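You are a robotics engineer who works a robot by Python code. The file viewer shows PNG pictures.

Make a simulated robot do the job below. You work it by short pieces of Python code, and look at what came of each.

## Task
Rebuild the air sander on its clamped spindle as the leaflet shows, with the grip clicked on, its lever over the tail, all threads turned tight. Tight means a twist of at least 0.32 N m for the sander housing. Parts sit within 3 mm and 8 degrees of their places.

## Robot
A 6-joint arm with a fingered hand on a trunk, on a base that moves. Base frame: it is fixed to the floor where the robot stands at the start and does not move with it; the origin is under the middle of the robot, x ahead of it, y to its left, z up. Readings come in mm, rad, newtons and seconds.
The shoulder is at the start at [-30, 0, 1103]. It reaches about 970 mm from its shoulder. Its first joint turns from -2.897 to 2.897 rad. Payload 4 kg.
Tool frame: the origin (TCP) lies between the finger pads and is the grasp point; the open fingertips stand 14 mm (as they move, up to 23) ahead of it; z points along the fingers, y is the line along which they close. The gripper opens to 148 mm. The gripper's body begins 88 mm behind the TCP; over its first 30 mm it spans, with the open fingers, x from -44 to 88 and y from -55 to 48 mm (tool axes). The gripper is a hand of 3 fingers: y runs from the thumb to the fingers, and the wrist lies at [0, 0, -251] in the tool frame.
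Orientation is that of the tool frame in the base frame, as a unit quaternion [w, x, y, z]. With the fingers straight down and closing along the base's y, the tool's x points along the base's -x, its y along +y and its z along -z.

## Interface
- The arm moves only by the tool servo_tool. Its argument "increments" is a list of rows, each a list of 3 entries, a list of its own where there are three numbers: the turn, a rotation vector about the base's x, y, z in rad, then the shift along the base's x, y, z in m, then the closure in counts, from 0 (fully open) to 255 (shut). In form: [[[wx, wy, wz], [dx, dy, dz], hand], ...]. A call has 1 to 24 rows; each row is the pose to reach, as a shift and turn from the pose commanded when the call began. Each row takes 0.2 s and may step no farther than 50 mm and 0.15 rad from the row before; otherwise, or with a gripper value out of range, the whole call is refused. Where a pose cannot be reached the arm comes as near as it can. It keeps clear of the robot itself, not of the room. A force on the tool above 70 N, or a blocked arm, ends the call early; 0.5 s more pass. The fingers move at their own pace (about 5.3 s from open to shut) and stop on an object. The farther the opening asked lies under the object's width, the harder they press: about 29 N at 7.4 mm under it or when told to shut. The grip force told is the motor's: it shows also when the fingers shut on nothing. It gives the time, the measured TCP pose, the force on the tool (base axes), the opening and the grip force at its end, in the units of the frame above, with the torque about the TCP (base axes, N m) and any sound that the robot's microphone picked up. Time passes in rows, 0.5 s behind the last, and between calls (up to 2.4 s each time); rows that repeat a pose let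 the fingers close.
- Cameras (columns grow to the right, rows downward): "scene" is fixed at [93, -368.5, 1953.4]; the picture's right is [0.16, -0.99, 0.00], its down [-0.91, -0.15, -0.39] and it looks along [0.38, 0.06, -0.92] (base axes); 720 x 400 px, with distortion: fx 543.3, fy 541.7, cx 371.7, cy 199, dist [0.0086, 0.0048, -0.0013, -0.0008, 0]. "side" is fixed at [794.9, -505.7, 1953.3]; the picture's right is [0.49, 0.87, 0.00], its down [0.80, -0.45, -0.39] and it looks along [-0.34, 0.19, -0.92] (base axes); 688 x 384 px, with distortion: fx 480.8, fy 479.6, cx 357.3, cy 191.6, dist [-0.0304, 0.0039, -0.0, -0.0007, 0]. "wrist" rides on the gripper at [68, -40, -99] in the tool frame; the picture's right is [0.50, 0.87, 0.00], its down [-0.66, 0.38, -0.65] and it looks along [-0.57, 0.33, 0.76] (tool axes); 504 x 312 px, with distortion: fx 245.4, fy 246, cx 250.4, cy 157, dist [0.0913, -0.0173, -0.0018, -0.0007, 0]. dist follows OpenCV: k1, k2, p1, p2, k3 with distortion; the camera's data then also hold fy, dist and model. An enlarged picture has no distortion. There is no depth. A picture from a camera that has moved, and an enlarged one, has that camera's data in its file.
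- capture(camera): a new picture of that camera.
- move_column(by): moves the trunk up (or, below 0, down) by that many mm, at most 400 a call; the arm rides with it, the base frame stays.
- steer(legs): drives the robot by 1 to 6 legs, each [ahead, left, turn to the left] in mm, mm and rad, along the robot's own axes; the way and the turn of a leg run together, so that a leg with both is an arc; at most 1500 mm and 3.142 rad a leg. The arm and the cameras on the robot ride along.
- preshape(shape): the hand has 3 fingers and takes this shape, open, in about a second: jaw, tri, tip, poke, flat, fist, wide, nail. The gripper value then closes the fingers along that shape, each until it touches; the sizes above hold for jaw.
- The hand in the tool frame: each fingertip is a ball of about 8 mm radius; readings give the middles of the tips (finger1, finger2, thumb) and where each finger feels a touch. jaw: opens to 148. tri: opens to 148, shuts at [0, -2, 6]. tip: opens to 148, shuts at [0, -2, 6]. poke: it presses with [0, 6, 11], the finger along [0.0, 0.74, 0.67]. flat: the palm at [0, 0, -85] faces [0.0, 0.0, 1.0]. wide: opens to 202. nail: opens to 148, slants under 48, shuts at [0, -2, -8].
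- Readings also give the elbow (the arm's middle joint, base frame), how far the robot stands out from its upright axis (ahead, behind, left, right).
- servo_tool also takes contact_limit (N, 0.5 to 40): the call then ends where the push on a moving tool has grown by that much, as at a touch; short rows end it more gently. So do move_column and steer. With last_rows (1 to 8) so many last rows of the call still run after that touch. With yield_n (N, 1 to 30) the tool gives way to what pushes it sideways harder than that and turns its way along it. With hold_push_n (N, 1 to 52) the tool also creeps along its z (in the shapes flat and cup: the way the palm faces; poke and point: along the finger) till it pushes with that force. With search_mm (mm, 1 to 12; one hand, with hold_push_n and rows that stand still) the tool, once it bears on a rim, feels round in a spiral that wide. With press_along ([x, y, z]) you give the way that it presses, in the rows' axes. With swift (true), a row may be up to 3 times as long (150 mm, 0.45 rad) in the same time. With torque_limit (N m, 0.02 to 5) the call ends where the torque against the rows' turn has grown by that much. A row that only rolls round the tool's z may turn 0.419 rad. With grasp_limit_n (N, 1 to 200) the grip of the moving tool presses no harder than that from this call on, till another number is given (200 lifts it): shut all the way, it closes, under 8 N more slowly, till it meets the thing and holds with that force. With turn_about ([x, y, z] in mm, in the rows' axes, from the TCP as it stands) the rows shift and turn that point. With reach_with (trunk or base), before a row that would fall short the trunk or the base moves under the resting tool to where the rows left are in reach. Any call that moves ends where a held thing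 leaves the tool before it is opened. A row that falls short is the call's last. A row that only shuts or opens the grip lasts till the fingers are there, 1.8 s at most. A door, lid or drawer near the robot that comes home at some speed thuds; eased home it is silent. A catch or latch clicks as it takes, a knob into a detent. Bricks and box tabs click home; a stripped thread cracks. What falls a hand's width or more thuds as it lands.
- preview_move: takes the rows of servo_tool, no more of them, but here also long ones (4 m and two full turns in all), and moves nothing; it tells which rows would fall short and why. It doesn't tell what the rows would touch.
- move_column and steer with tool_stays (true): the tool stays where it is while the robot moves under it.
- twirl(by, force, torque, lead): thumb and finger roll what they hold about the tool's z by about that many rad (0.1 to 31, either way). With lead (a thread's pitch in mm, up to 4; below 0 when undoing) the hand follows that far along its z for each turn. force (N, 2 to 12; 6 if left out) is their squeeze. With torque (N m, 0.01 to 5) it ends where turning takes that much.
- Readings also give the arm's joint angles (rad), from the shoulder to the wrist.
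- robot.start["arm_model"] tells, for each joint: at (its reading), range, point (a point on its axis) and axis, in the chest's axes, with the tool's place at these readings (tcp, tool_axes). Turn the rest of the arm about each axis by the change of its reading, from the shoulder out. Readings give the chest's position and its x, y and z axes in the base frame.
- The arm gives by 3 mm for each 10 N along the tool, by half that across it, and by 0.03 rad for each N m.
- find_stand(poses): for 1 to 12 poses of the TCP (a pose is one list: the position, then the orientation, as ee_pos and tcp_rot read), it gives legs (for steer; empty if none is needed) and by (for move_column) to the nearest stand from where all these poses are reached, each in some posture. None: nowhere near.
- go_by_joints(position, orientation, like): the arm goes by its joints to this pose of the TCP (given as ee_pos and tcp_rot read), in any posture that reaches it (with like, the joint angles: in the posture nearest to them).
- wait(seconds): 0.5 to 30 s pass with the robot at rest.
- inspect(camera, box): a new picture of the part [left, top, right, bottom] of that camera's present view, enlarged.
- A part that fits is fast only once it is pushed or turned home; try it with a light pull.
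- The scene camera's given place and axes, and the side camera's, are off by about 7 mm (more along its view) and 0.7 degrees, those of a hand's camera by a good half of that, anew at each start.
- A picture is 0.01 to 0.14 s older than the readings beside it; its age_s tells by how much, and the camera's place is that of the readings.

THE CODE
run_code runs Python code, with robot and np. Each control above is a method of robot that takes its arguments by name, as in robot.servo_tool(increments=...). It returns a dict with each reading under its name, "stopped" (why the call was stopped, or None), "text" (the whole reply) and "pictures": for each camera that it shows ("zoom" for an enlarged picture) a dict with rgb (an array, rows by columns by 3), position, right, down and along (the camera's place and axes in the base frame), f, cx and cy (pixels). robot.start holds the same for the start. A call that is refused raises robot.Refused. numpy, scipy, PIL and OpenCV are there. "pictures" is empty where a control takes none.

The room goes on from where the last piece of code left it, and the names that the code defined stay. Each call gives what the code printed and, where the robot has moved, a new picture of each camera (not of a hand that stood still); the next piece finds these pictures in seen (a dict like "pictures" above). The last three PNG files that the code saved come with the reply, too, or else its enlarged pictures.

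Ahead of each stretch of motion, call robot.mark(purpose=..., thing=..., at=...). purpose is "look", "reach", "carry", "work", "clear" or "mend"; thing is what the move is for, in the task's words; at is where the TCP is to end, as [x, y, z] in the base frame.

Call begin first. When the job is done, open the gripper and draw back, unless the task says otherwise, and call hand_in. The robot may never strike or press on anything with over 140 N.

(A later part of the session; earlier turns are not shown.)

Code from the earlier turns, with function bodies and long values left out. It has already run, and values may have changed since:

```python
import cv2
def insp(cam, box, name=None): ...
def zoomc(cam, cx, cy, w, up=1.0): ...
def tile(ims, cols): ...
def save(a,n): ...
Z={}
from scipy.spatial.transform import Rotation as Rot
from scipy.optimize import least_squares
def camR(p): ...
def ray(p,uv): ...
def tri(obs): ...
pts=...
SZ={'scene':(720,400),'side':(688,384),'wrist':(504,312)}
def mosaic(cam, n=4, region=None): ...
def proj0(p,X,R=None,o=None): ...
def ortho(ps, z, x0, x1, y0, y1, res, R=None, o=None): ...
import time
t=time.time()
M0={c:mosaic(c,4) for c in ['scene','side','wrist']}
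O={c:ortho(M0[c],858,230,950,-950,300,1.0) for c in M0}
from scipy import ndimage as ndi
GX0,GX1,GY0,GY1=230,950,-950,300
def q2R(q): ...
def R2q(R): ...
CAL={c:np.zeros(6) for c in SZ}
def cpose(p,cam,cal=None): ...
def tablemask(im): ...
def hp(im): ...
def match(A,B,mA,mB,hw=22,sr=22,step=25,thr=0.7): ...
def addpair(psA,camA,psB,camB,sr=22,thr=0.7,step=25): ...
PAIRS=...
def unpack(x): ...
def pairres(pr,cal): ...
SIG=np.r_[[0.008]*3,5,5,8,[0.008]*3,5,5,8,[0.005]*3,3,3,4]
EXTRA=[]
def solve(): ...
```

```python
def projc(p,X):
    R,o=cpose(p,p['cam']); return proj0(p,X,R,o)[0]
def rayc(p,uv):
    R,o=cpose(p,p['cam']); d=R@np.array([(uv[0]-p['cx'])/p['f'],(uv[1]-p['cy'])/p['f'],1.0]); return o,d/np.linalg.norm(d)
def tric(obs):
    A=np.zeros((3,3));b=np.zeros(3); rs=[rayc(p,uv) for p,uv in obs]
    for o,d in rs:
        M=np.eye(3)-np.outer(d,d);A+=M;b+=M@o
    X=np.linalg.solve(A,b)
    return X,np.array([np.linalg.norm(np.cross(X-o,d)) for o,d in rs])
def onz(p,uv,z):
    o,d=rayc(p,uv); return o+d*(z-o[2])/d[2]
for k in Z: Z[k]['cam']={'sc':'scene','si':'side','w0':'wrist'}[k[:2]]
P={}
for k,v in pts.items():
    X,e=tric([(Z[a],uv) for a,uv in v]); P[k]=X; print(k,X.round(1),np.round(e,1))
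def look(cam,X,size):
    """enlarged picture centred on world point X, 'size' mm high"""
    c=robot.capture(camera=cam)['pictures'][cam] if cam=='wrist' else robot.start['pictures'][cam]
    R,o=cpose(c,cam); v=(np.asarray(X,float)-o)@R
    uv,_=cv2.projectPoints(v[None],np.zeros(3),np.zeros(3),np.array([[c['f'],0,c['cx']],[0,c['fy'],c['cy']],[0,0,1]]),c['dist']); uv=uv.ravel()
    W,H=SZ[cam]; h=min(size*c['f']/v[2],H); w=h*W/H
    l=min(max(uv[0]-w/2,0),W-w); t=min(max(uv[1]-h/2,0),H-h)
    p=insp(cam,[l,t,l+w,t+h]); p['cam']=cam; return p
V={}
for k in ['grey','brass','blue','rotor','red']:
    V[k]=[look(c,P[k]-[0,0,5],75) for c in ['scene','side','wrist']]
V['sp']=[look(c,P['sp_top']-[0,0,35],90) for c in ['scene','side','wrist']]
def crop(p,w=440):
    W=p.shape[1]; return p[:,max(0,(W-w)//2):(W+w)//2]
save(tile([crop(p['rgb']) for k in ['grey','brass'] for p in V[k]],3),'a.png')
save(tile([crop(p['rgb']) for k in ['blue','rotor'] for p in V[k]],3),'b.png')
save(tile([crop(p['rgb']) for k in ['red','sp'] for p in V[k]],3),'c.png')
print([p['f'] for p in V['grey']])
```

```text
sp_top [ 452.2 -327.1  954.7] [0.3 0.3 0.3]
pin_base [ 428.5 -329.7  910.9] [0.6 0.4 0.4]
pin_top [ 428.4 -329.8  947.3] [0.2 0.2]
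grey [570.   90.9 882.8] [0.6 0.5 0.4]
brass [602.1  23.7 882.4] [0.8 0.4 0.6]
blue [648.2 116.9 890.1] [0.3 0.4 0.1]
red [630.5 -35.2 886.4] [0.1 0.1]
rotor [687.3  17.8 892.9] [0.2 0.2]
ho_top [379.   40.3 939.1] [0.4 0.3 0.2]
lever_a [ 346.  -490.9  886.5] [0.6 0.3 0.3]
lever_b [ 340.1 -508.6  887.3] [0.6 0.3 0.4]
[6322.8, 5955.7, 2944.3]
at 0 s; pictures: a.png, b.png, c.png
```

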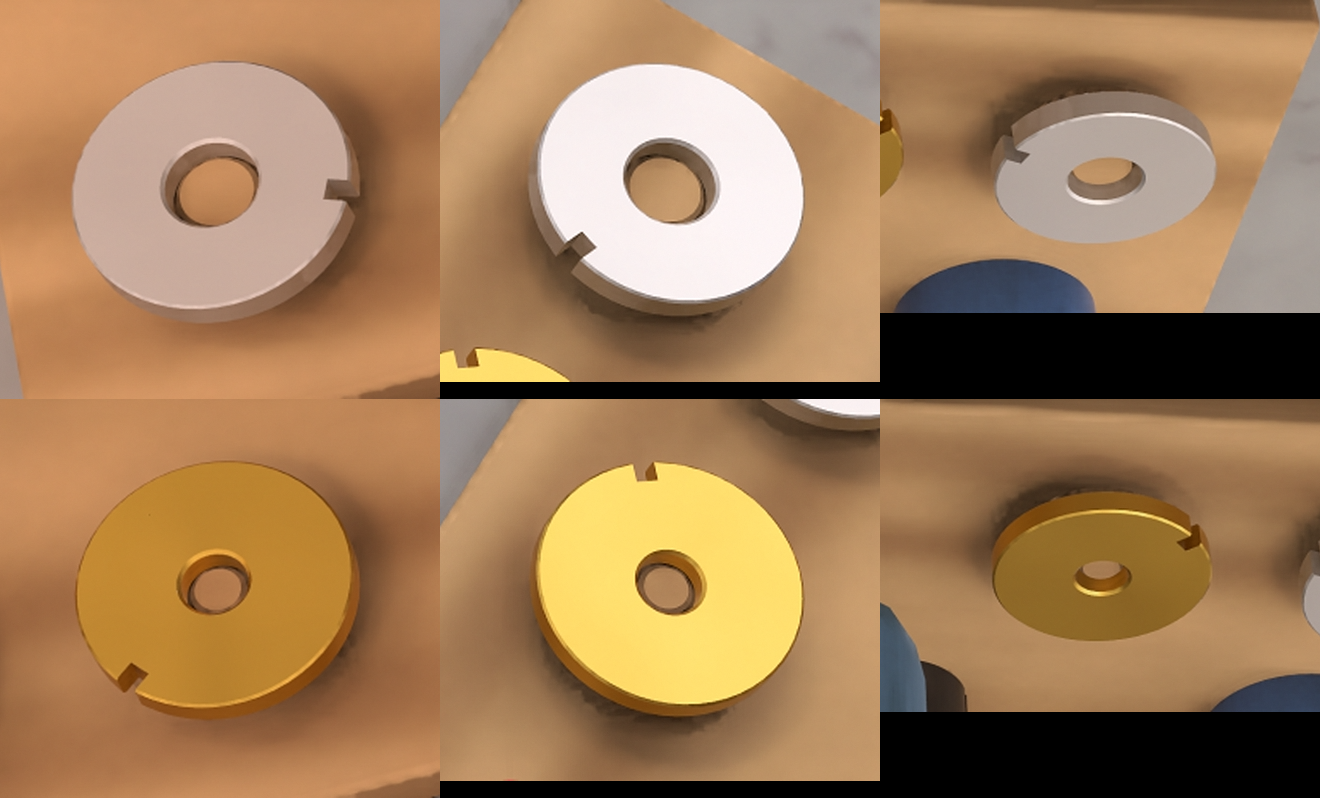

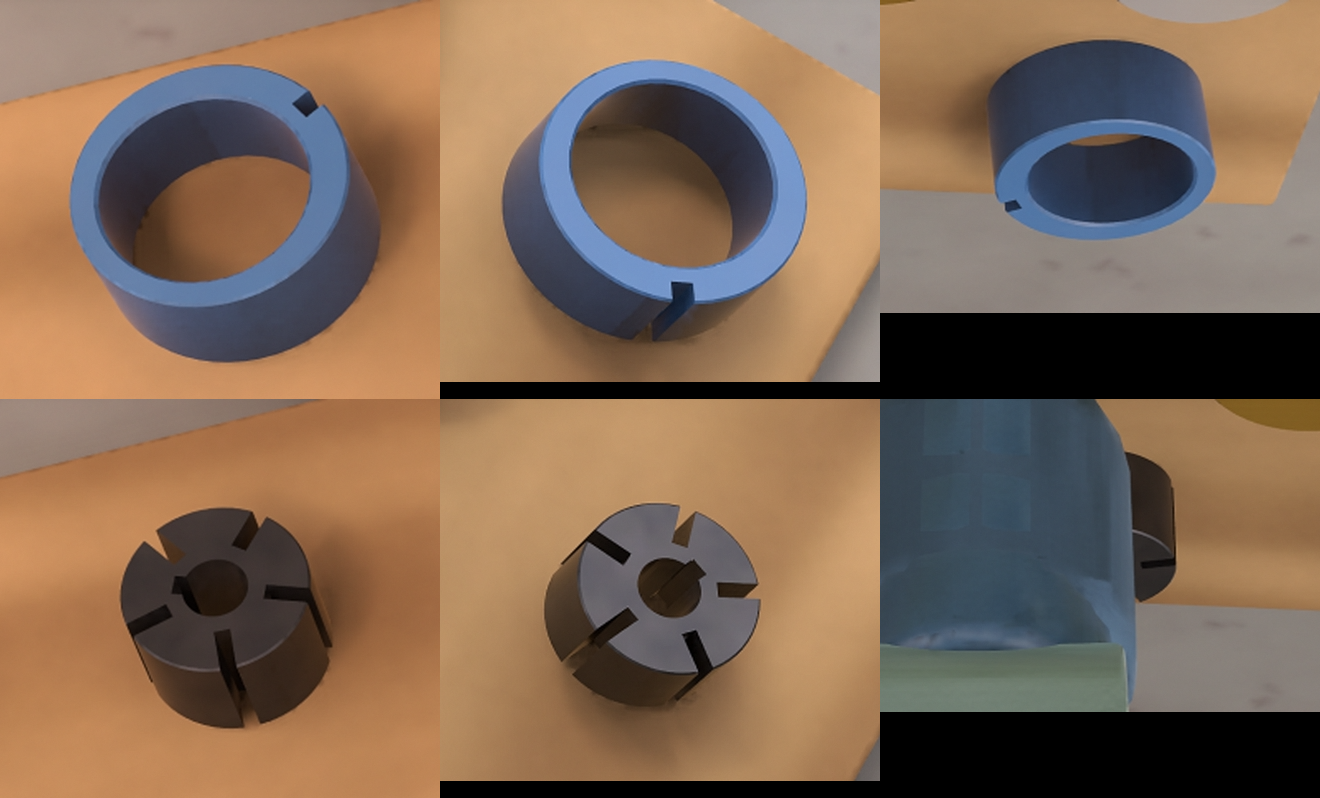

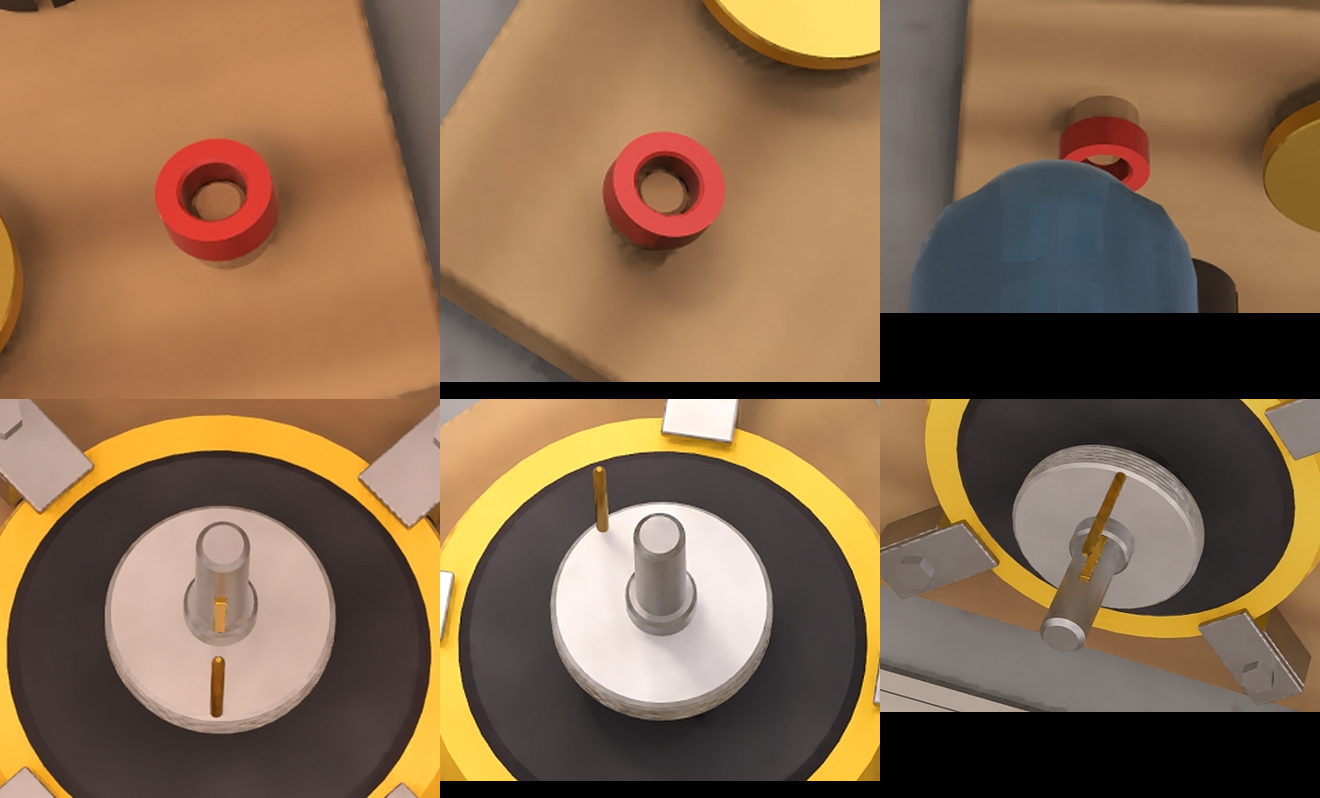

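```python
def top(p,C,half=32,res=0.15,grid=True,circles=(),angs=()):
    n=int(round(half/res)); a=np.arange(n,-n-1,-1)*res
    X=np.stack(list(np.meshgrid(C[0]+a,C[1]+a,indexing='ij'))+[np.full((len(a),len(a)),C[2])],-1)
    uv=projc(p,X).astype(np.float32)
    im=cv2.remap(p['rgb'],uv[...,0],uv[...,1],cv2.INTER_CUBIC)
    if grid:
        for k in range(-int(half//5)*5,int(half)+1,5):
            for l in range(-int(half//5)*5,int(half)+1,5):
                cv2.circle(im,(int(round(n-k/res)),int(round(n-l/res))),1 if (k or l) else 2,(0,255,0),-1)
    for r in circles: 
        for th in np.arange(0,360,6):
            cv2.circle(im,(int(round(n+r/res*np.cos(np.radians(th)))),int(round(n+r/res*np.sin(np.radians(th))))),0,(255,0,255),-1)
    for th in angs:
        for r in np.arange(0,half,0.6):
            cv2.circle(im,(int(round(n-r/res*np.sin(np.radians(th)))),int(round(n-r/res*np.cos(np.radians(th))))),0,(0,255,255),-1)
    return im
def sample(p,X):
    uv=projc(p,X); sh=uv.shape[:-1]; uv=uv.reshape(-1,2)
    im=p['rgb'].astype(np.float32)
    return np.stack([ndi.map_coordinates(im[...,c],[uv[:,1],uv[:,0]],order=1,cval=np.nan) for c in range(3)],-1).reshape(sh+(3,))
save(tile([top(p,P[k],circles=[27]) for k in ['grey','brass'] for p in V[k]],3),'a.png')
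save(tile([top(p,P[k],circles=[27,18]) for k in ['blue','rotor'] for p in V[k]],3),'b.png')
save(tile([top(p,P['red'],circles=[11]) for p in V['red']]+[top(p,[452.2,-327.1,910.9],circles=[27]) for p in V['sp']],3),'c.png')
```

```text
at 0 s; pictures: a.png, b.png, c.png
```

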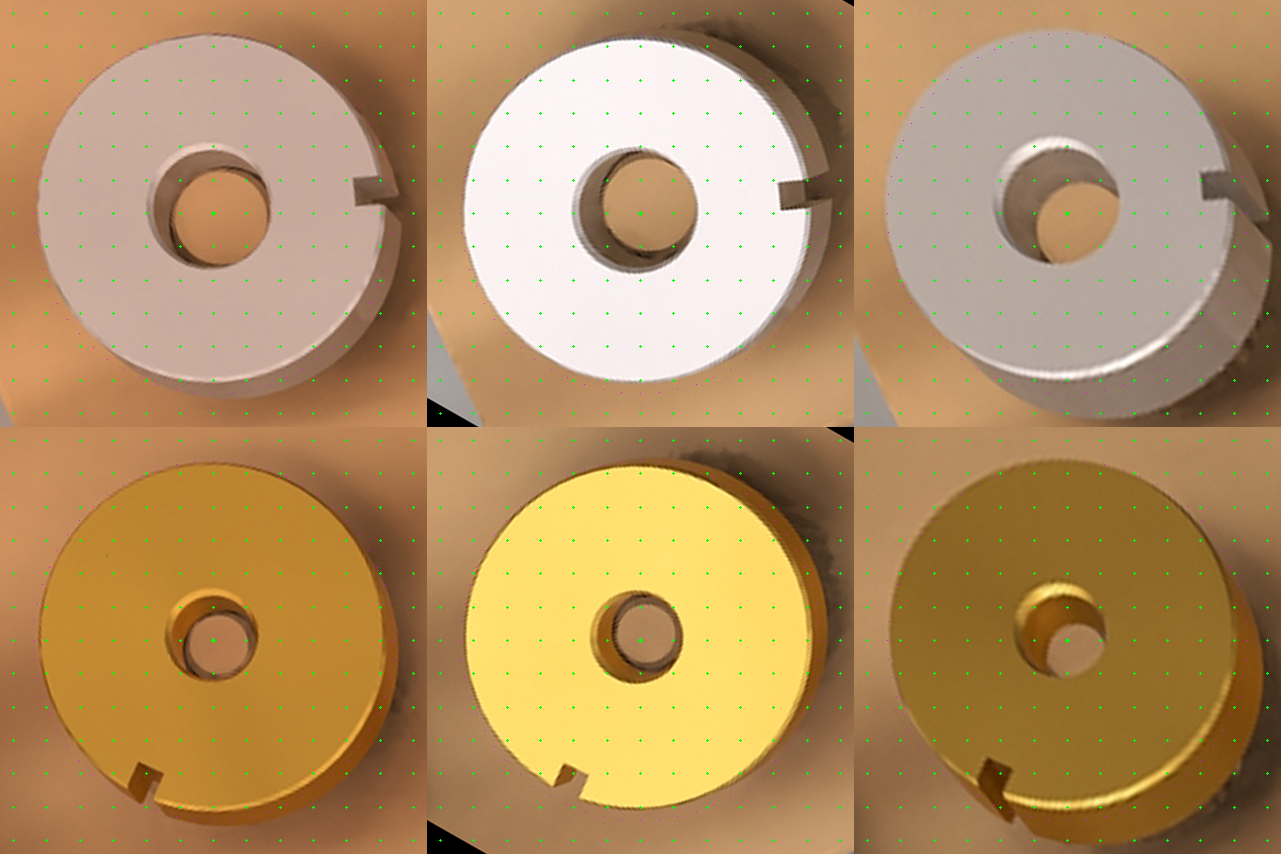

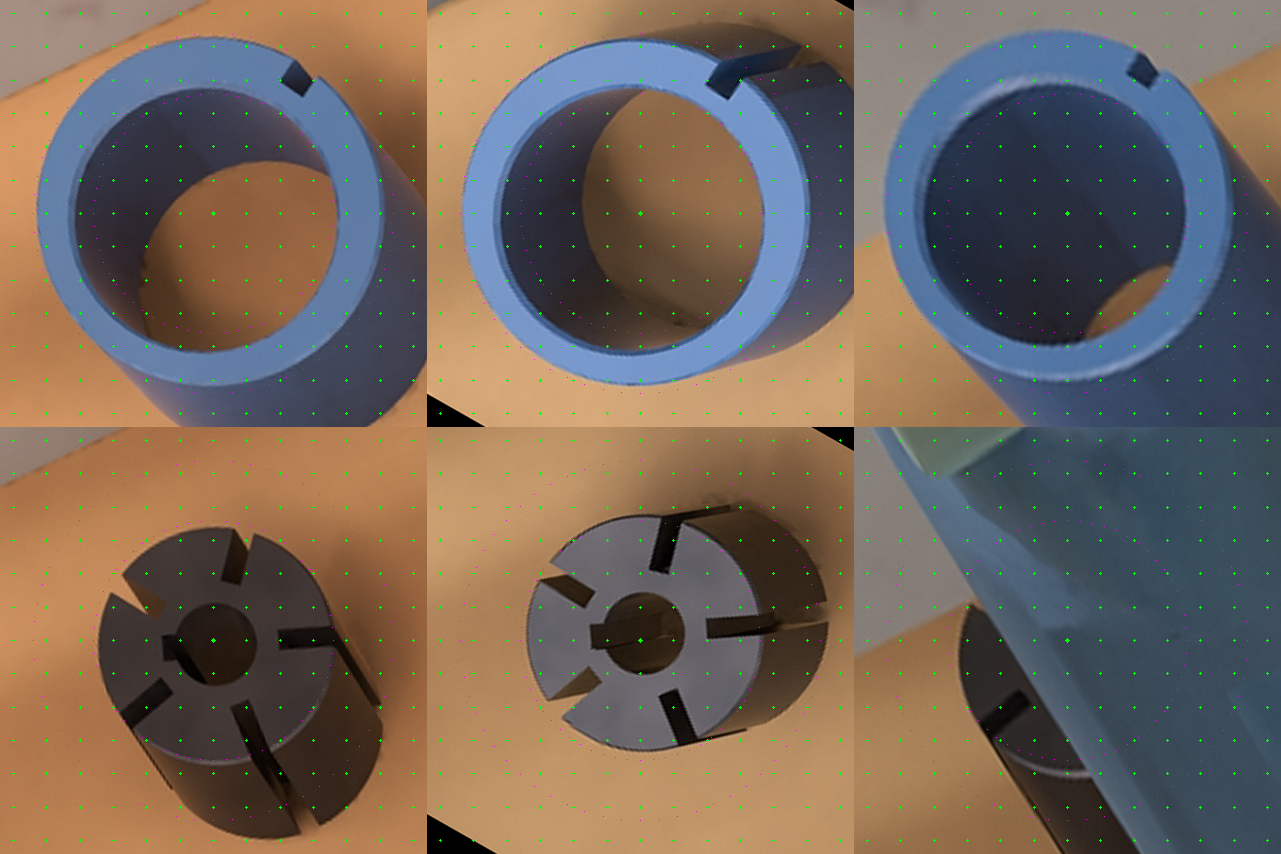

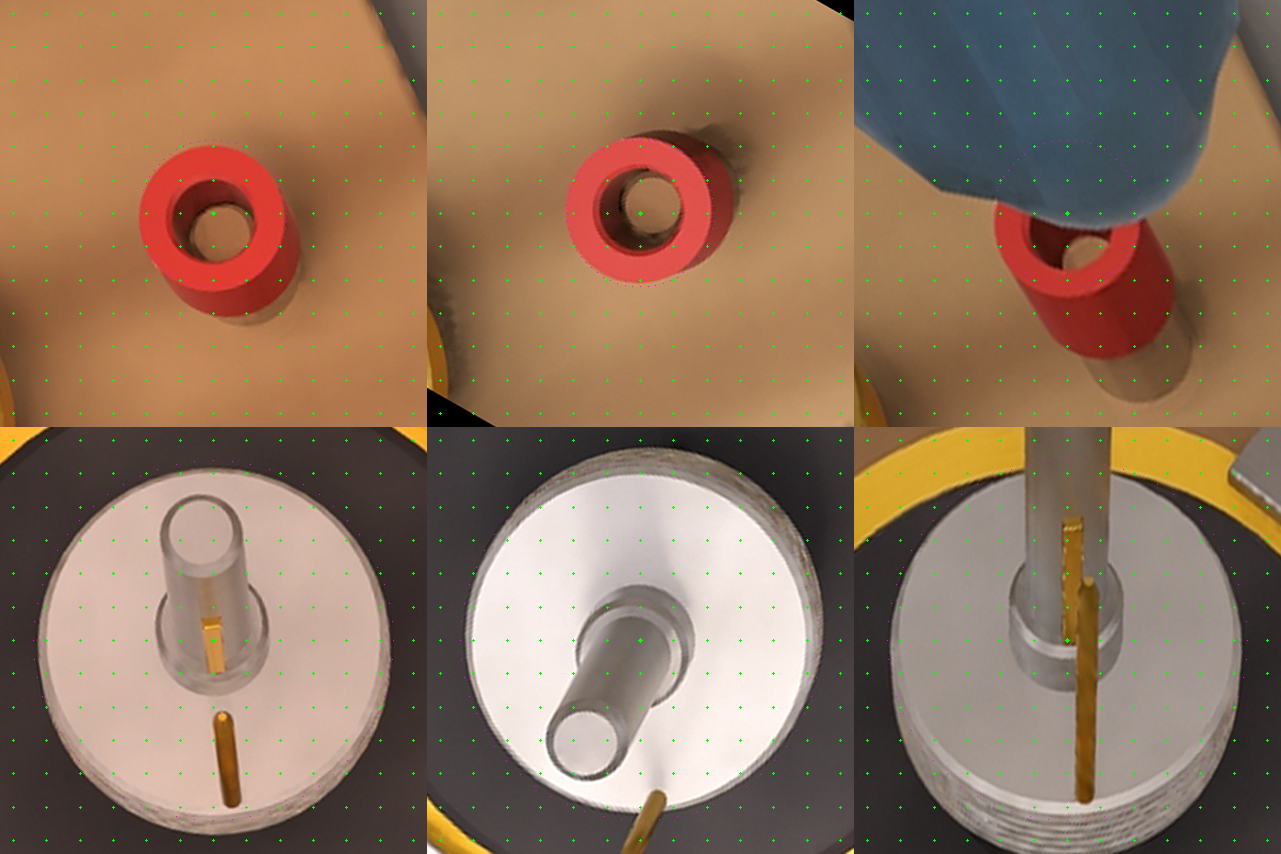

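```python
vs=[((185,191),(458,74)),((282,185),(397,128)),((379,178),(334,188)),((474,172),(269,244)),((569,165),(202,300))]
for i,(a,b) in enumerate(vs):
    X,e=tric([(Z['sc_va'],a),(Z['si_va'],b)]); P['v%d'%i]=X; print(X.round(1),e.round(1))
    V['v%d'%i]=[look(c,X-[0,0,8],45) for c in ['scene','side']]
save(tile([crop(V['v%d'%i][j]['rgb'],300) for j in range(2) for i in range(5)],5),'a.png')
R0=np.diag([-1.,1,-1])
def Rpsi(d): return Rot.from_euler('z',d,degrees=True).as_matrix()@R0
def pose(X,psi): return [float(v) for v in X]+[float(v) for v in R2q(Rpsi(psi))]
tests={'grey':pose([570,91,884],66),'rotor':pose([687,18,893],-116),'blue':pose([648,117,888],-4),'sp':pose([452,-327,920],-24),'sph':pose([452,-327,1060],-24),'v0':pose(P['v0'],0),'v4':pose(P['v4'],0),'ho':pose([379,40,925],0),'gr':pose([405,-515,875],0)}
for k,v in tests.items():
    r=robot.find_stand(poses=[v]); print(k,r['text'])
print(robot.find_stand(poses=list(tests.values()))['text'])
print(robot.find_stand(poses=[tests[k] for k in ['grey','rotor','blue','sp','sph','ho','gr']])['text'])
print(robot.find_stand(poses=[tests[k] for k in ['v0','v4','sp','sph']])['text'])
```

```text
[ 521.  -583.8  892.3] [0.6 0.6]
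[ 528.7 -616.4  892.2] [0. 0.]
[ 537.6 -650.   889.9] [0.1 0.1]
[ 545.1 -682.7  889.9] [0. 0.]
[ 552.4 -715.2  891.2] [0.3 0.3]
grey legs: [[75.0, -75.0, 0.0]]
by: 0.0
rotor legs: [[225.0, -150.0, 0.0]]
by: -100.0
blue legs: [[225.0, -150.0, 0.0]]
by: -100.0
sp legs: []
by: 0.0
sph legs: [[0.0, -75.0, 0.0]]
by: 0.0
v0 legs: [[150.0, -225.0, 0.0]]
by: 0.0
v4 legs: [[150.0, -375.0, 0.0]]
by: 0.0
ho legs: []
by: 0.0
gr legs: [[75.0, -75.0, 0.0]]
by: 0.0
legs: [[225.0, -225.0, 0.0]]
by: -100.0
legs: [[225.0, -225.0, 0.0]]
by: -100.0
legs: [[150.0, -375.0, 0.0]]
by: 0.0
at 0 s; pictures: scene, wrist, side, a.png
```

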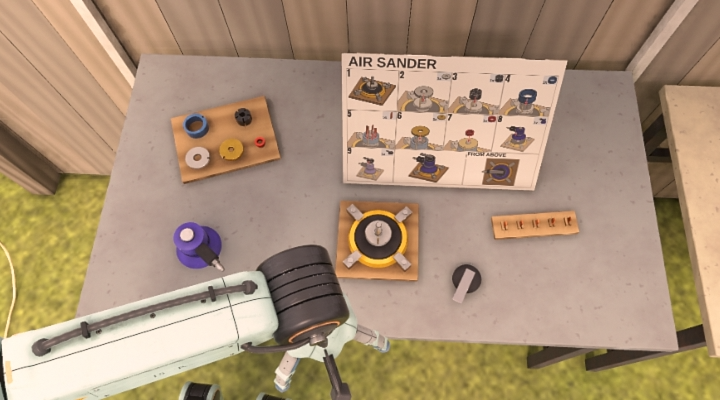

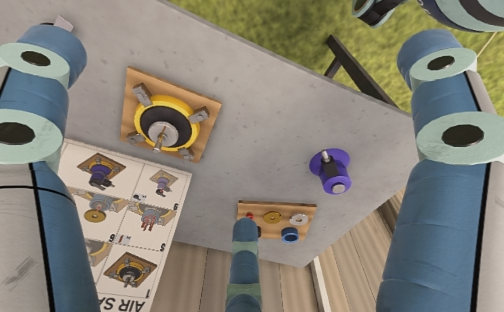

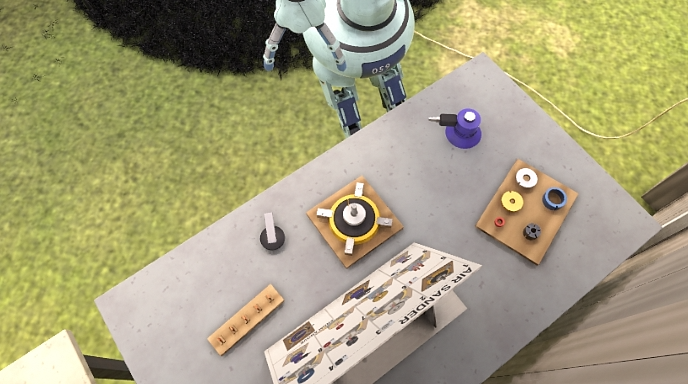

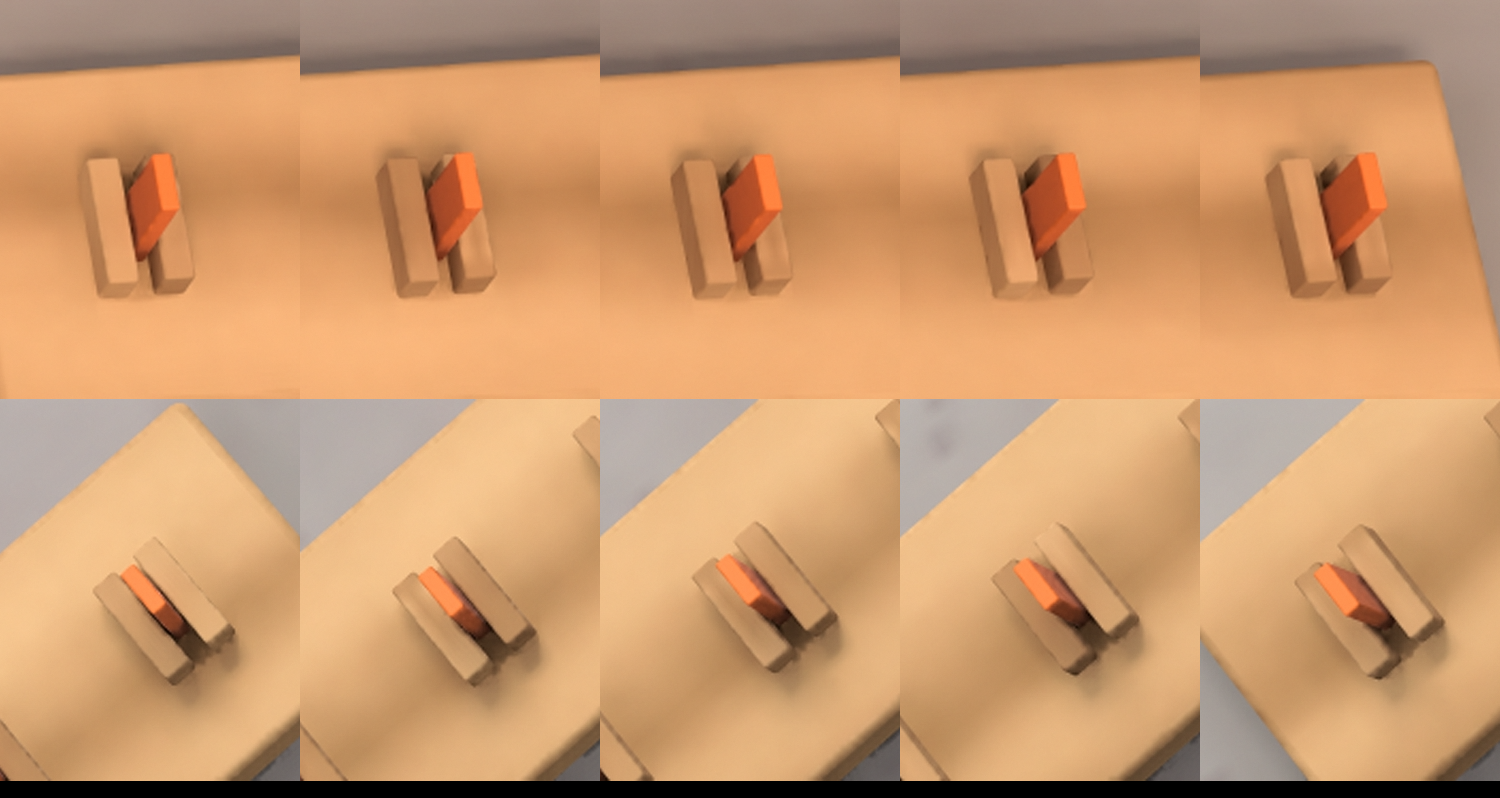

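```python
p=insp('side',[250,0,500,140]);p['cam']='side';Z['si_body']=p;save(p['rgb'],'a.png')
p=insp('scene',[100,290,300,400]);p['cam']='scene';Z['sc_body']=p;save(p['rgb'],'b.png')
p=insp('wrist',[280,0,504,139]);p['cam']='wrist';Z['w0_body']=p;save(cv2.resize(p['rgb'],None,fx=2,fy=2,interpolation=cv2.INTER_CUBIC),'c.png')
AM=robot.start['arm_model']
def fk(q,chest_p,chest_ax):
    R=np.eye(3);t=np.zeros(3);pts=[]
    for i in range(7):
        a=np.array(AM['axis'][i]);pt=np.array(AM['point'][i]);pts.append(R@pt+t)
        if np.linalg.norm(a)<0.5: continue
        Ri=Rot.from_rotvec(a/np.linalg.norm(a)*(q[i]-AM['at'][i])).as_matrix()
        t=R@(pt-Ri@pt)+t;R=R@Ri
    C=np.array(chest_ax).T
    return C@(R@np.array(AM['tcp'])+t)+chest_p, C@R@np.array(AM['tool_axes']).T,[C@p+chest_p for p in pts]
s=robot.start
print(fk(s['joint angles'],np.array(s['chest position']),s['chest axes']))
```

```text
(array([ 196.93178538, -284.18475926, 1192.65245653]), array([[-9.99954634e-01, -1.36799464e-03,  5.26386065e-04],
       [-1.35708228e-03,  9.99998810e-01,  8.62445539e-04],
       [-5.27556166e-04,  8.23601482e-04, -9.99955103e-01]]), [array([-5.4720750e+01,  1.0000000e-01,  9.3769925e+02]), array([-2.944500e+01,  1.000000e-01,  1.103273e+03]), array([ -20.71760062,   13.59182702, 1214.44061037]), array([  19.58375771,   12.94965072, 1476.14240786]), array([  81.8890972 ,  -84.94370328, 1490.68335221]), array([ 196.86630118, -284.40083696, 1443.23807316]), array([ 196.86871363, -284.34047767, 1373.23435006])])
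at 0 s; pictures: a.png, b.png, c.png
```

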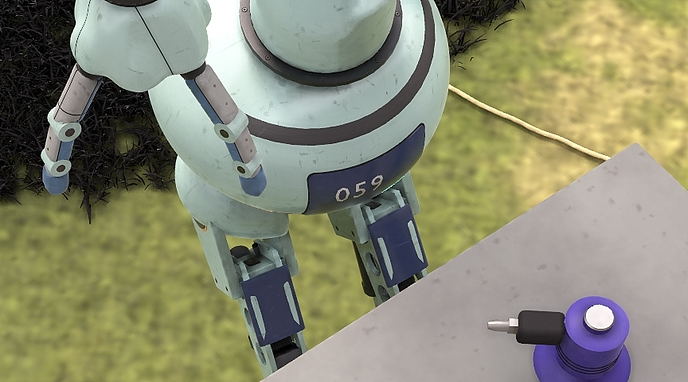

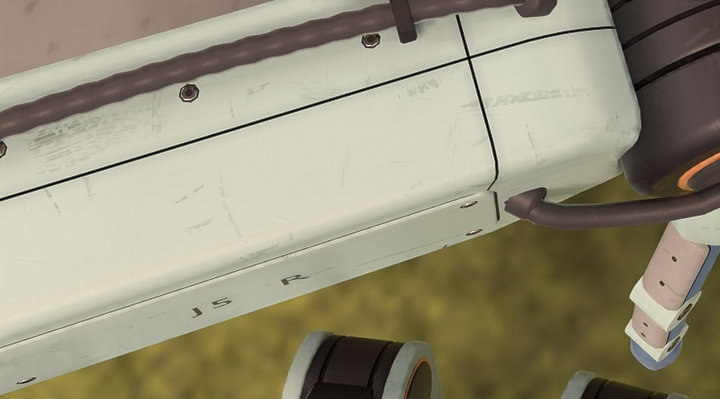

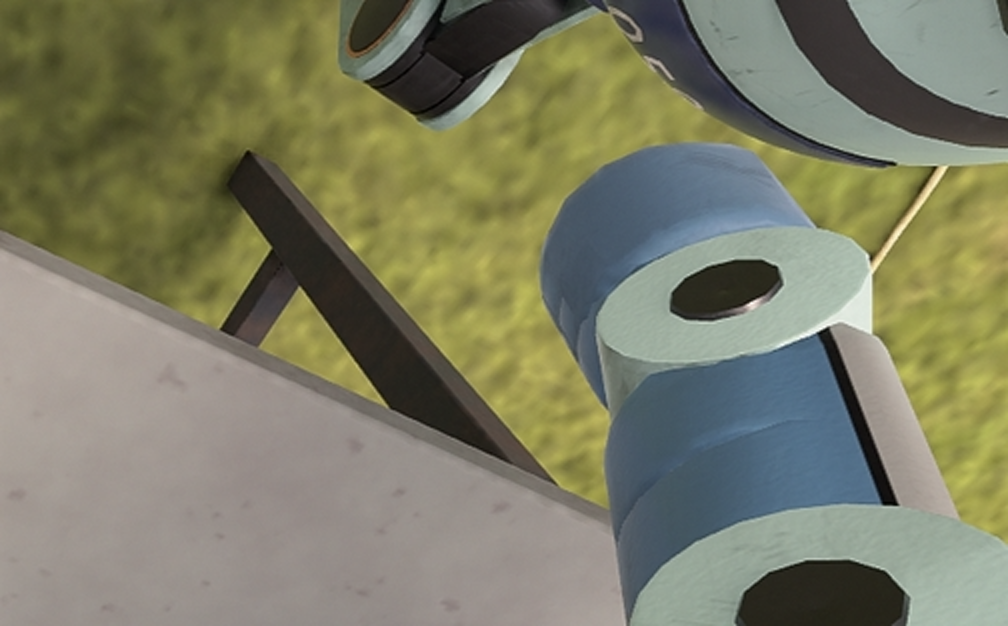

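```python
p=Z['si_body']
sil=[(150,100),(160,130),(180,160),(230,197),(280,212),(330,212),(380,193),(420,155),(445,105),(450,60),(440,15)]
rs=[rayc(p,uv) for uv in sil]+[rayc(Z['w0_body'],(u/2,v/2)) for u,v in [(610,15),(660,75),(720,120),(800,152),(900,166),(980,163)]]
f=lambda x:[np.linalg.norm(np.cross(x[:3]-o,d))-x[3] for o,d in rs]+[x[1]]
s_=least_squares(f,[-75,0,800,175]);print(s_.x,np.round(s_.fun,1))
e1=onz(p,(262,381),CAL['zt']);e2=onz(p,(636,143),CAL['zt']);print(e1,e2,np.degrees(np.arctan2(e1[0]-e2[0],-(e1[1]-e2[1]))))
print('leg foot',onz(Z['w0_body'],(122,85),0))
cur=np.array(robot.start['ee_pos'])
def prev(X,psi):
    r=robot.preview_move(increments=[[[0,0,np.radians(psi)],list((np.array(X)-cur)/1000),0]]); print(X,psi,'\n',r['text'])
prev([570,91,884],66);prev([687,18,893],-116);prev([648,117,888],-4);prev([452,-327,1000],-24);prev([552,-715,895],-60)
```

```text
[-99.20579821  -3.9758175  829.55634601 166.40260705] [ 2.1  2.8  1.2 -4.  -5.5 -2.6  0.5  1.7  2.6  0.8 -4.1  4.6  3.9  3.2
  1.1 -2.5 -5.8 -4. ]
[ 244.59717316 -238.42188311  857.32128943] [190.33670565 238.52911749 857.32128943] 6.490366185472258
leg foot [253.72696452 195.31495093   0.        ]
[570, 91, 884] 66 
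 every row is in reach
fingertips at the last pose, as now bent (base frame): [[503.0, 42.0, 878.0], [561.0, 172.0, 878.0], [644.0, 57.0, 878.0]]
[687, 18, 893] -116 
 every row is in reach
fingertips at the last pose, as now bent (base frame): [[754.0, 64.0, 887.0], [692.0, -64.0, 887.0], [613.0, 54.0, 887.0]]
[648, 117, 888] -4 
 every row is in reach
fingertips at the last pose, as now bent (base frame): [[579.0, 163.0, 882.0], [721.0, 153.0, 882.0], [642.0, 35.0, 882.0]]
[452, -327, 1000] -24 
 every row is in reach
fingertips at the last pose, as now bent (base frame): [[403.0, -261.0, 994.0], [533.0, -319.0, 994.0], [418.0, -402.0, 994.0]]
[552, -715, 895] -60 
 would fall short: row 1 (row 1: the arm is stretched; short by 241.0 mm and 0.384 rad; no clear posture reaches the last pose from here; it does with the base 212.0 mm ahead and -212.0 to the left; with reach_with the robot looks for a place from which the rows are in reach)
fingertips at the last pose, as now bent (base frame): [[551.0, -633.0, 889.0], [622.0, -756.0, 889.0], [480.0, -756.0, 889.0]]
at 0 s; pictures: scene, wrist, side
```

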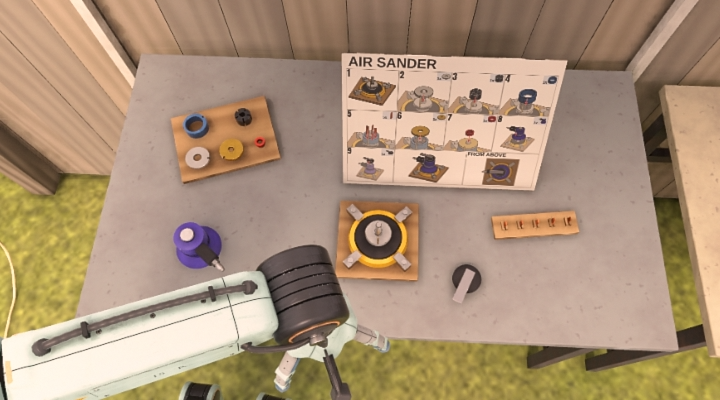

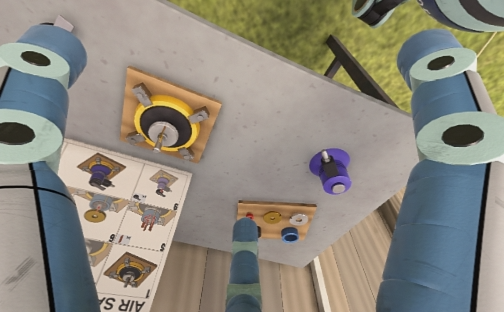

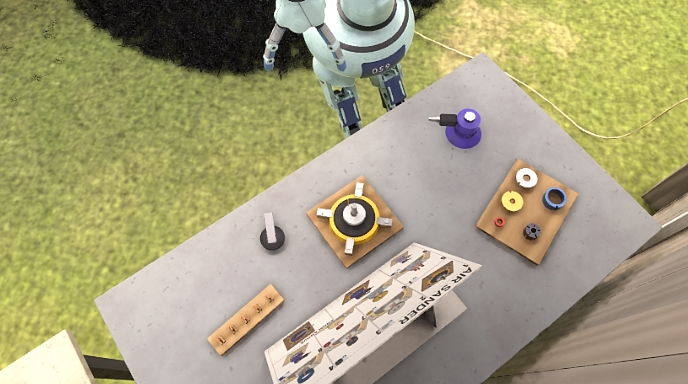

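```python
LAST={'r':robot.start}
def psi_of(R):
    D=R@R0.T; return np.degrees(np.arctan2(D[1,0]-D[0,1],D[0,0]+D[1,1]))
def show(r,full=False):
    LAST['r']=r
    if full: print(r['text']); return
    R=q2R(r['tcp_rot'])
    print('t',r['time'],'pos',r['ee_pos'],'psi %.2f'%psi_of(R),'tilt',np.degrees(R[:2,2]).round(2),'F',r['force'],'T',r['wrist_torque'],'w',r['grip_width'],'ff',r['finger_force'],'stop',r['stopped'])
    known={'stopped','text','time','ee_pos','tcp_rot','force','wrist_torque','grip_width','finger_force','shape','elbow','trunk travel left (down, up)','robot x, y, heading','stands out','chest position','chest axes','pictures'}
    print('   ',{k:(v.tolist() if hasattr(v,'tolist') else v) for k,v in r.items() if k not in known})
robot.mark(purpose='reach',thing='grey end plate (stand from which all parts and the spindle are in reach)',at=[324,-544,1193])
r=robot.steer(legs=[[127,-260,0]]);show(r,True)
```

```text
time: 2.7
ee_pos: [322.6, -545.3, 1192.9]
tcp_rot: [-0.001, 0.003, 1.0, 0.0]
force: [-0.1, -0.6, -0.4]
wrist_torque: [0.03, 0.0, 0.0]
grip_width: 148.0
finger_force: 0.1
shape: jaw
fingertips: [[71.1, 40.8, 5.8], [-70.6, 41.1, 5.9], [0.5, -82.6, 5.4]]
joint angles: [1.026, -0.141, 0.0, 1.836, 0.133, 1.37, -2.62]
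elbow: [145.7, -246.8, 1477.3]
trunk travel left (down, up): [-254.0, 62.0]
robot x, y, heading: [126.8, -257.6, -0.006]
stands out: [280.0, 290.0, 354.0, 376.0]
chest position: [67.3, -260.4, 1109.0]
chest axes: [[0.9884, -0.0073, -0.1515], [0.0076, 1.0, 0.0011], [0.1514, -0.0023, 0.9885]]
at 3 s; pictures: scene, wrist, side
```

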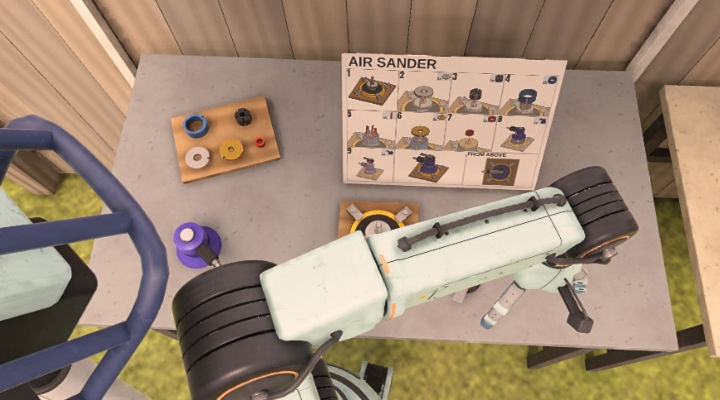

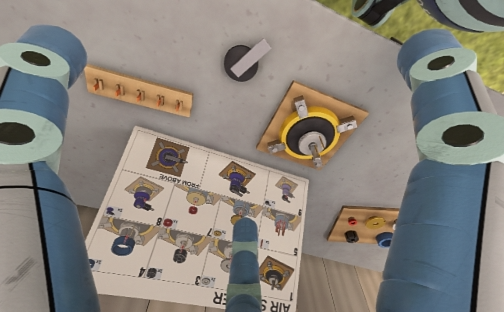

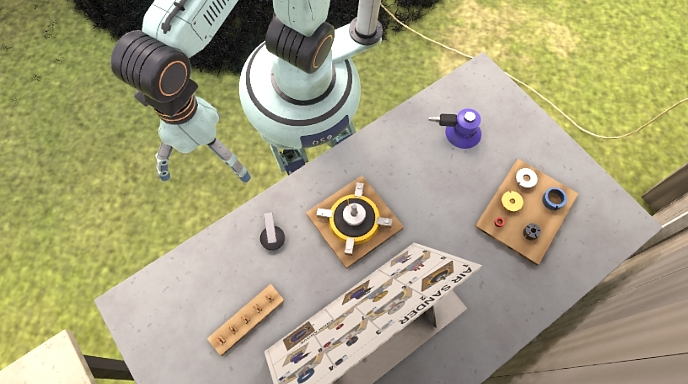

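```python
WM={}
def calview(name,n=3,sr=10,do=True):
    WM[name]=mosaic('wrist',n)
    for c in ['side','scene']:
        pr=addpair(WM[name],'wrist',M0[c],c,sr=sr,step=18)
        if pr is not None: pr['name']=name; PAIRS.append(pr); e=pairres(pr,CAL); print('  before',np.median(e,0).round(2),np.median(np.linalg.norm(e,axis=1)).round(2))
    if do: solve()
calview('w1')
for k in ['v0','v1','v2','v3','v4']: V[k].append(look('wrist',P[k]-[0,0,8],45))
V['sp'].append(look('wrist',P['sp_top']-[0,0,30],90))
V['gr']=[Z['sc_gr'],Z['si_gr'],look('wrist',[390,-515,872],110)]
for k in ['rotor','red']: V[k].append(look('wrist',P[k]-[0,0,5],60))
save(tile([V[k][-1]['rgb'] for k in ['v0','v4','sp','gr','rotor','red']],3),'a.png')
def rawray(cam,uv,c=None):
    c=c or robot.start['pictures'][cam]
    n=cv2.undistortPoints(np.array([[uv]],float),np.array([[c['f'],0,c['cx']],[0,c['fy'],c['cy']],[0,0,1]]),c['dist']).ravel()
    return dict(c,cam=cam),(n[0]*c['f']+c['cx'],n[1]*c['f']+c['cy'])
print(tric([rawray('scene',(342,54)),rawray('side',(482,265))]),tric([rawray('scene',(343,183)),rawray('side',(414,243))]))
```

```text
wrist side 115 0.9
  before [2.12 0.29] 2.22
wrist scene 162 0.87
  before [2.11 0.32] 2.19
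scene [-0.32  0.02 -0.31] [2.1 0.8 5.8] sd [2.3 2.4 3. ]
side [ 0.16 -0.41 -0.15] [ 2.8 -0.9 -0.6] sd [2.5 2.6 2.8]
wrist [ 0.    0.39 -0.22] [-0.4 -0.  -1.7] sd [2.3 2.4 3. ]
zt 856.0376458783293 2.9102721099499425
scene side 246 0.15 [-0.   -0.01]
wrist side 140 0.28 [-0.01  0.03]
wrist scene 138 0.28 [-0.02 -0.03]
wrist side 115 0.14 [ 0.01 -0.02]
wrist scene 162 0.17 [ 0. -0.]
(array([ 716.9192191 , -211.83766499, 1117.26310666]), array([1.08705225, 1.08705225])) (array([ 570.00593743, -230.29229963,  858.99213427]), array([0.32994166, 0.32994166]))
at 3 s; pictures: a.png
```

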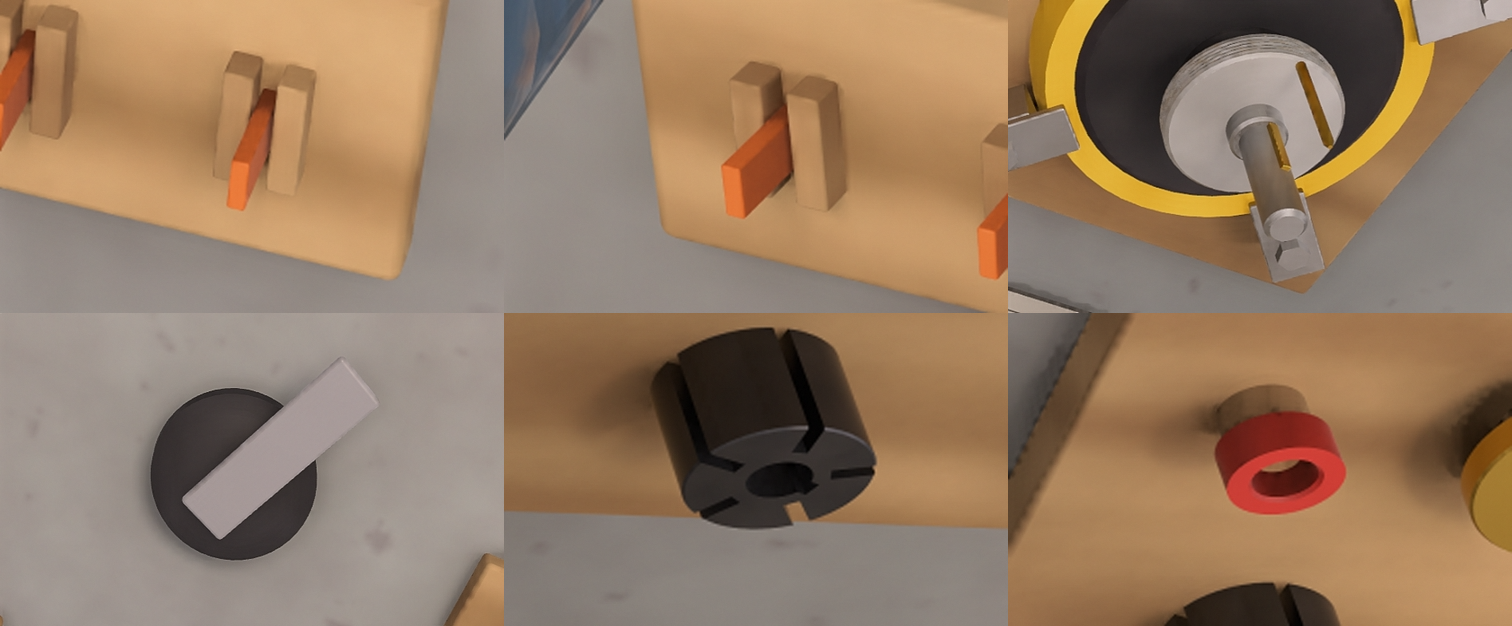

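```python
ST={'g':0}
def cnt(w): return int(round(np.clip(255*(1-w/148.),0,255)))
def here():
    r=LAST['r']; return np.array(r['ee_pos'],float),q2R(r['tcp_rot'])
def wrap(a): return (a+180)%360-180
def smoothpath(W,rad):
    W=[np.array(w,float) for w in W]; out=[W[0]]
    for i in range(1,len(W)-1):
        a=W[i-1]-W[i];b=W[i+1]-W[i]
        la=np.linalg.norm(a);lb=np.linalg.norm(b)
        ra=min(rad,la*(0.5 if i>1 else 0.6));rb=min(rad,lb*(0.5 if i<len(W)-2 else 0.6))
        A=W[i]+a/la*ra;B=W[i]+b/lb*rb
        for t in np.linspace(0,1,15): out.append((1-t)**2*A+2*t*(1-t)*W[i]+t*t*B)
    out.append(W[-1]); out=np.array(out)
    s=np.r_[0,np.cumsum(np.linalg.norm(np.diff(out,axis=0),axis=1))]
    return out,s
def prof(n,a=0.25):
    t=(np.arange(n*20)+0.5)/(n*20); v=np.minimum(1,np.minimum(t,1-t)/a)+0.05
    c=np.cumsum(v); return (c/c[-1])[19::20]
def plan(W,dpsi=0.0,Rend=None,g=None,step=40,rad=40,turn=(0,1),gr=(0,1),nmin=2,tail=0):
    """W: waypoints (abs), dpsi: turn about base z in deg; Rend: final orientation (small rest is blended in)"""
    p0,Rc=here(); path,s=smoothpath([p0]+list(W),rad)
    g0=ST['g']; g=g0 if g is None else g
    rest=np.zeros(3)
    if Rend is not None: rest=Rot.from_matrix(Rend@(Rot.from_euler('z',dpsi,degrees=True).as_matrix()@Rc).T).as_rotvec()
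    for n in range(nmin,200):
        u=prof(n); X=np.stack([np.interp(u*s[-1],s,path[:,k]) for k in range(3)],1)
        tt=np.arange(1,n+1)/n
        a=np.clip((u-turn[0])/(turn[1]-turn[0]),0,1)
        Rs=[Rot.from_rotvec(rest*k)*Rot.from_euler('z',dpsi*k,degrees=True) for k in a]
        dm=np.linalg.norm(np.diff(np.vstack([p0,X]),axis=0),axis=1).max()
        da=max((b*a_.inv()).magnitude() for a_,b in zip([Rot.identity()]+Rs[:-1],Rs))
        if dm<=step and da<=0.148: break
    gs=[int(round(g0+(g-g0)*np.clip((t-gr[0])/(gr[1]-gr[0]),0,1))) for t in tt]
    rows=[(R_,x-p0,gg) for R_,x,gg in zip(Rs,X,gs)]
    return rows+[rows[-1]]*tail
def run(rows,quiet=False,**kw):
    Rb=Rot.identity();xb=np.zeros(3)
    nch=(len(rows)+23)//24; per=(len(rows)+nch-1)//nch
    for i in range(0,len(rows),per):
        ch=rows[i:i+per]
        inc=[[[float(v) for v in (R_*Rb.inv()).as_rotvec()],[float(v) for v in (x-xb)/1000],int(gg)] for R_,x,gg in ch]
        r=robot.servo_tool(increments=inc,**kw); LAST['r']=r; ST['g']=ch[-1][2]
        Rb,xb=ch[-1][0],ch[-1][1]
        if r['stopped']: break
    if not quiet: show(r)
    return r
def go(W,psi=None,dpsi=None,g=None,step=40,rad=40,turn=(0,1),gr=(0,1),nmin=2,tail=0,Rend=None,**kw):
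    if np.ndim(W)==1: W=[W]
    if psi is not None:
        if dpsi is None: dpsi=wrap(psi-psi_of(here()[1]))
        if Rend is None: Rend=Rpsi(psi)
    rows=plan(W,dpsi or 0.0,Rend,g,step,rad,turn,gr,nmin,tail); print(len(rows),'rows')
    return run(rows,**kw)
for k,v in pts.items(): P[k]=tric([(Z[a],uv) for a,uv in v])[0]
print(P['grey'],P['sp_top'])
T=P['grey']+[0,0,45]
robot.mark(purpose='reach',thing='grey end plate',at=[float(v) for v in T.round()])
r=go([[500,-80,1040],T],psi=66,g=cnt(72),step=45,rad=100,gr=(0,0.8)); print(T)
```

```text
[567.31386182  92.80465331 881.5862444 ] [ 452.17201711 -326.62075208  953.60588024]
22 rows
t 4.2 pos [349.4, -468.5, 1165.3] psi 7.11 tilt [-0.12  0.11] F [-0.1, 0.3, 0.0] T [0.0, 0.0, 0.03] w 120.5 ff 0.1 stop None
    {'fingertips': [[57.0, 33.0, 6.8], [-57.2, 33.0, 6.9], [-0.1, -67.1, 6.2]], 'joint angles': [0.796, -0.25, 0.0, 2.0, 0.112, 1.29, -2.525], 'out of reach, approached as far as the arm can': "row 5 (row 5: the arm would meet the robot's body; short by 21.0 mm and 0.035 rad)", "joints allow a turn about the tool's z of": [5.411, -0.349]}
[567.31386182  92.80465331 926.5862444 ]
at 4 s; pictures: scene, wrist, side
```

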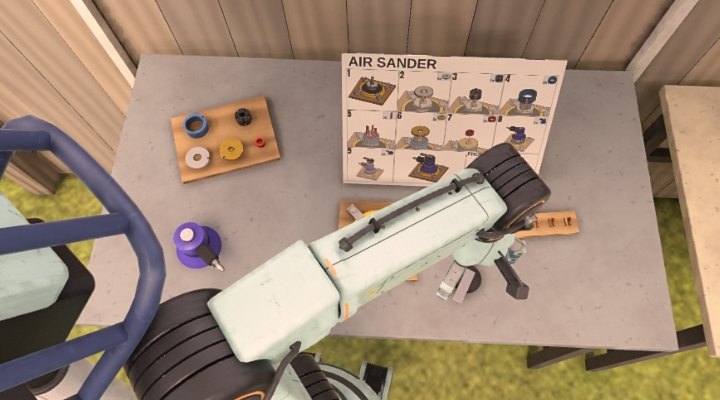

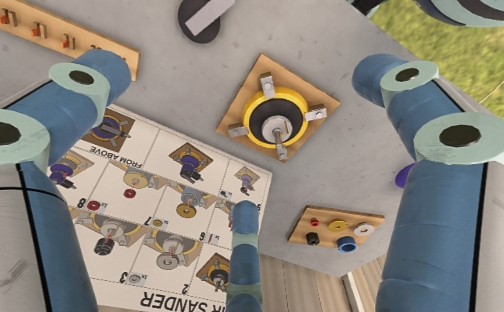

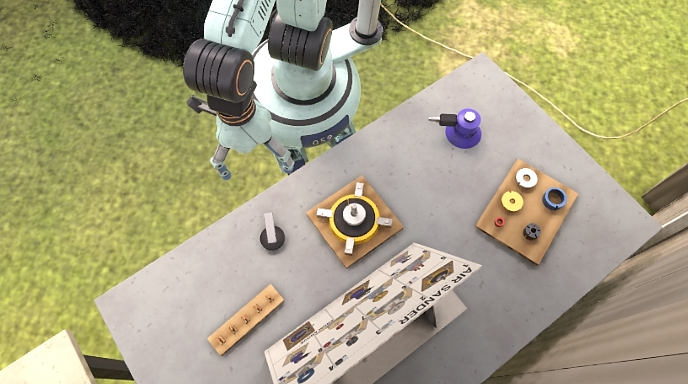

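```python
def preview(rows):
    k=int(np.ceil(len(rows)/24)); rr=rows[::-1][::k][::-1]
    # unwrap big turns
    inc=[];prevz=0
    for R_,x,gg in rr:
        v=R_.as_rotvec(); n=np.linalg.norm(v)
        if n>1 and v[2]*prevz<0 and abs(prevz)>2: v=v/n*(n-2*np.pi)
        prevz=v[2]; inc.append([[float(a) for a in v],[float(a) for a in x/1000],int(gg)])
    t=robot.preview_move(increments=inc)['text'].split('\n')[0]
    return t
ST['g']=cnt(120)
print(preview(plan([[470,-400,1060],[520,-60,1010],T],59,Rpsi(66),cnt(72),45,100)))
S=P['sp_top']
for z in [915,960,1000,1060,1100]:
    for dp in [-30,-120,-200,40]:
        print(z,dp,preview(plan([[470,-400,1100],[S[0],S[1],z]],dp,None,cnt(72),45,40))[:150])
calview('w2',do=False)
V['sp'].append(look('wrist',P['sp_top']-[0,0,30],90))
```

```text
every row is in reach
915 -30 every row is in reach
915 -120 every row is in reach
915 -200 every row is in reach
915 40 every row is in reach
960 -30 every row is in reach
960 -120 every row is in reach
960 -200 every row is in reach
960 40 every row is in reach
1000 -30 every row is in reach
1000 -120 every row is in reach
1000 -200 every row is in reach
1000 40 every row is in reach
1060 -30 every row is in reach
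1060 -120 every row is in reach
1060 -200 every row is in reach
1060 40 every row is in reach
1100 -30 every row is in reach
1100 -120 every row is in reach
1100 -200 every row is in reach
1100 40 every row is in reach
wrist side 168 0.88
  before [ 1.76 -1.66] 2.66
wrist scene 184 0.87
  before [ 1.8  -1.64] 2.55
at 4 s; pictures: scene, wrist, side, 195_zoom.png, 196_zoom.png, 198_zoom.png
```

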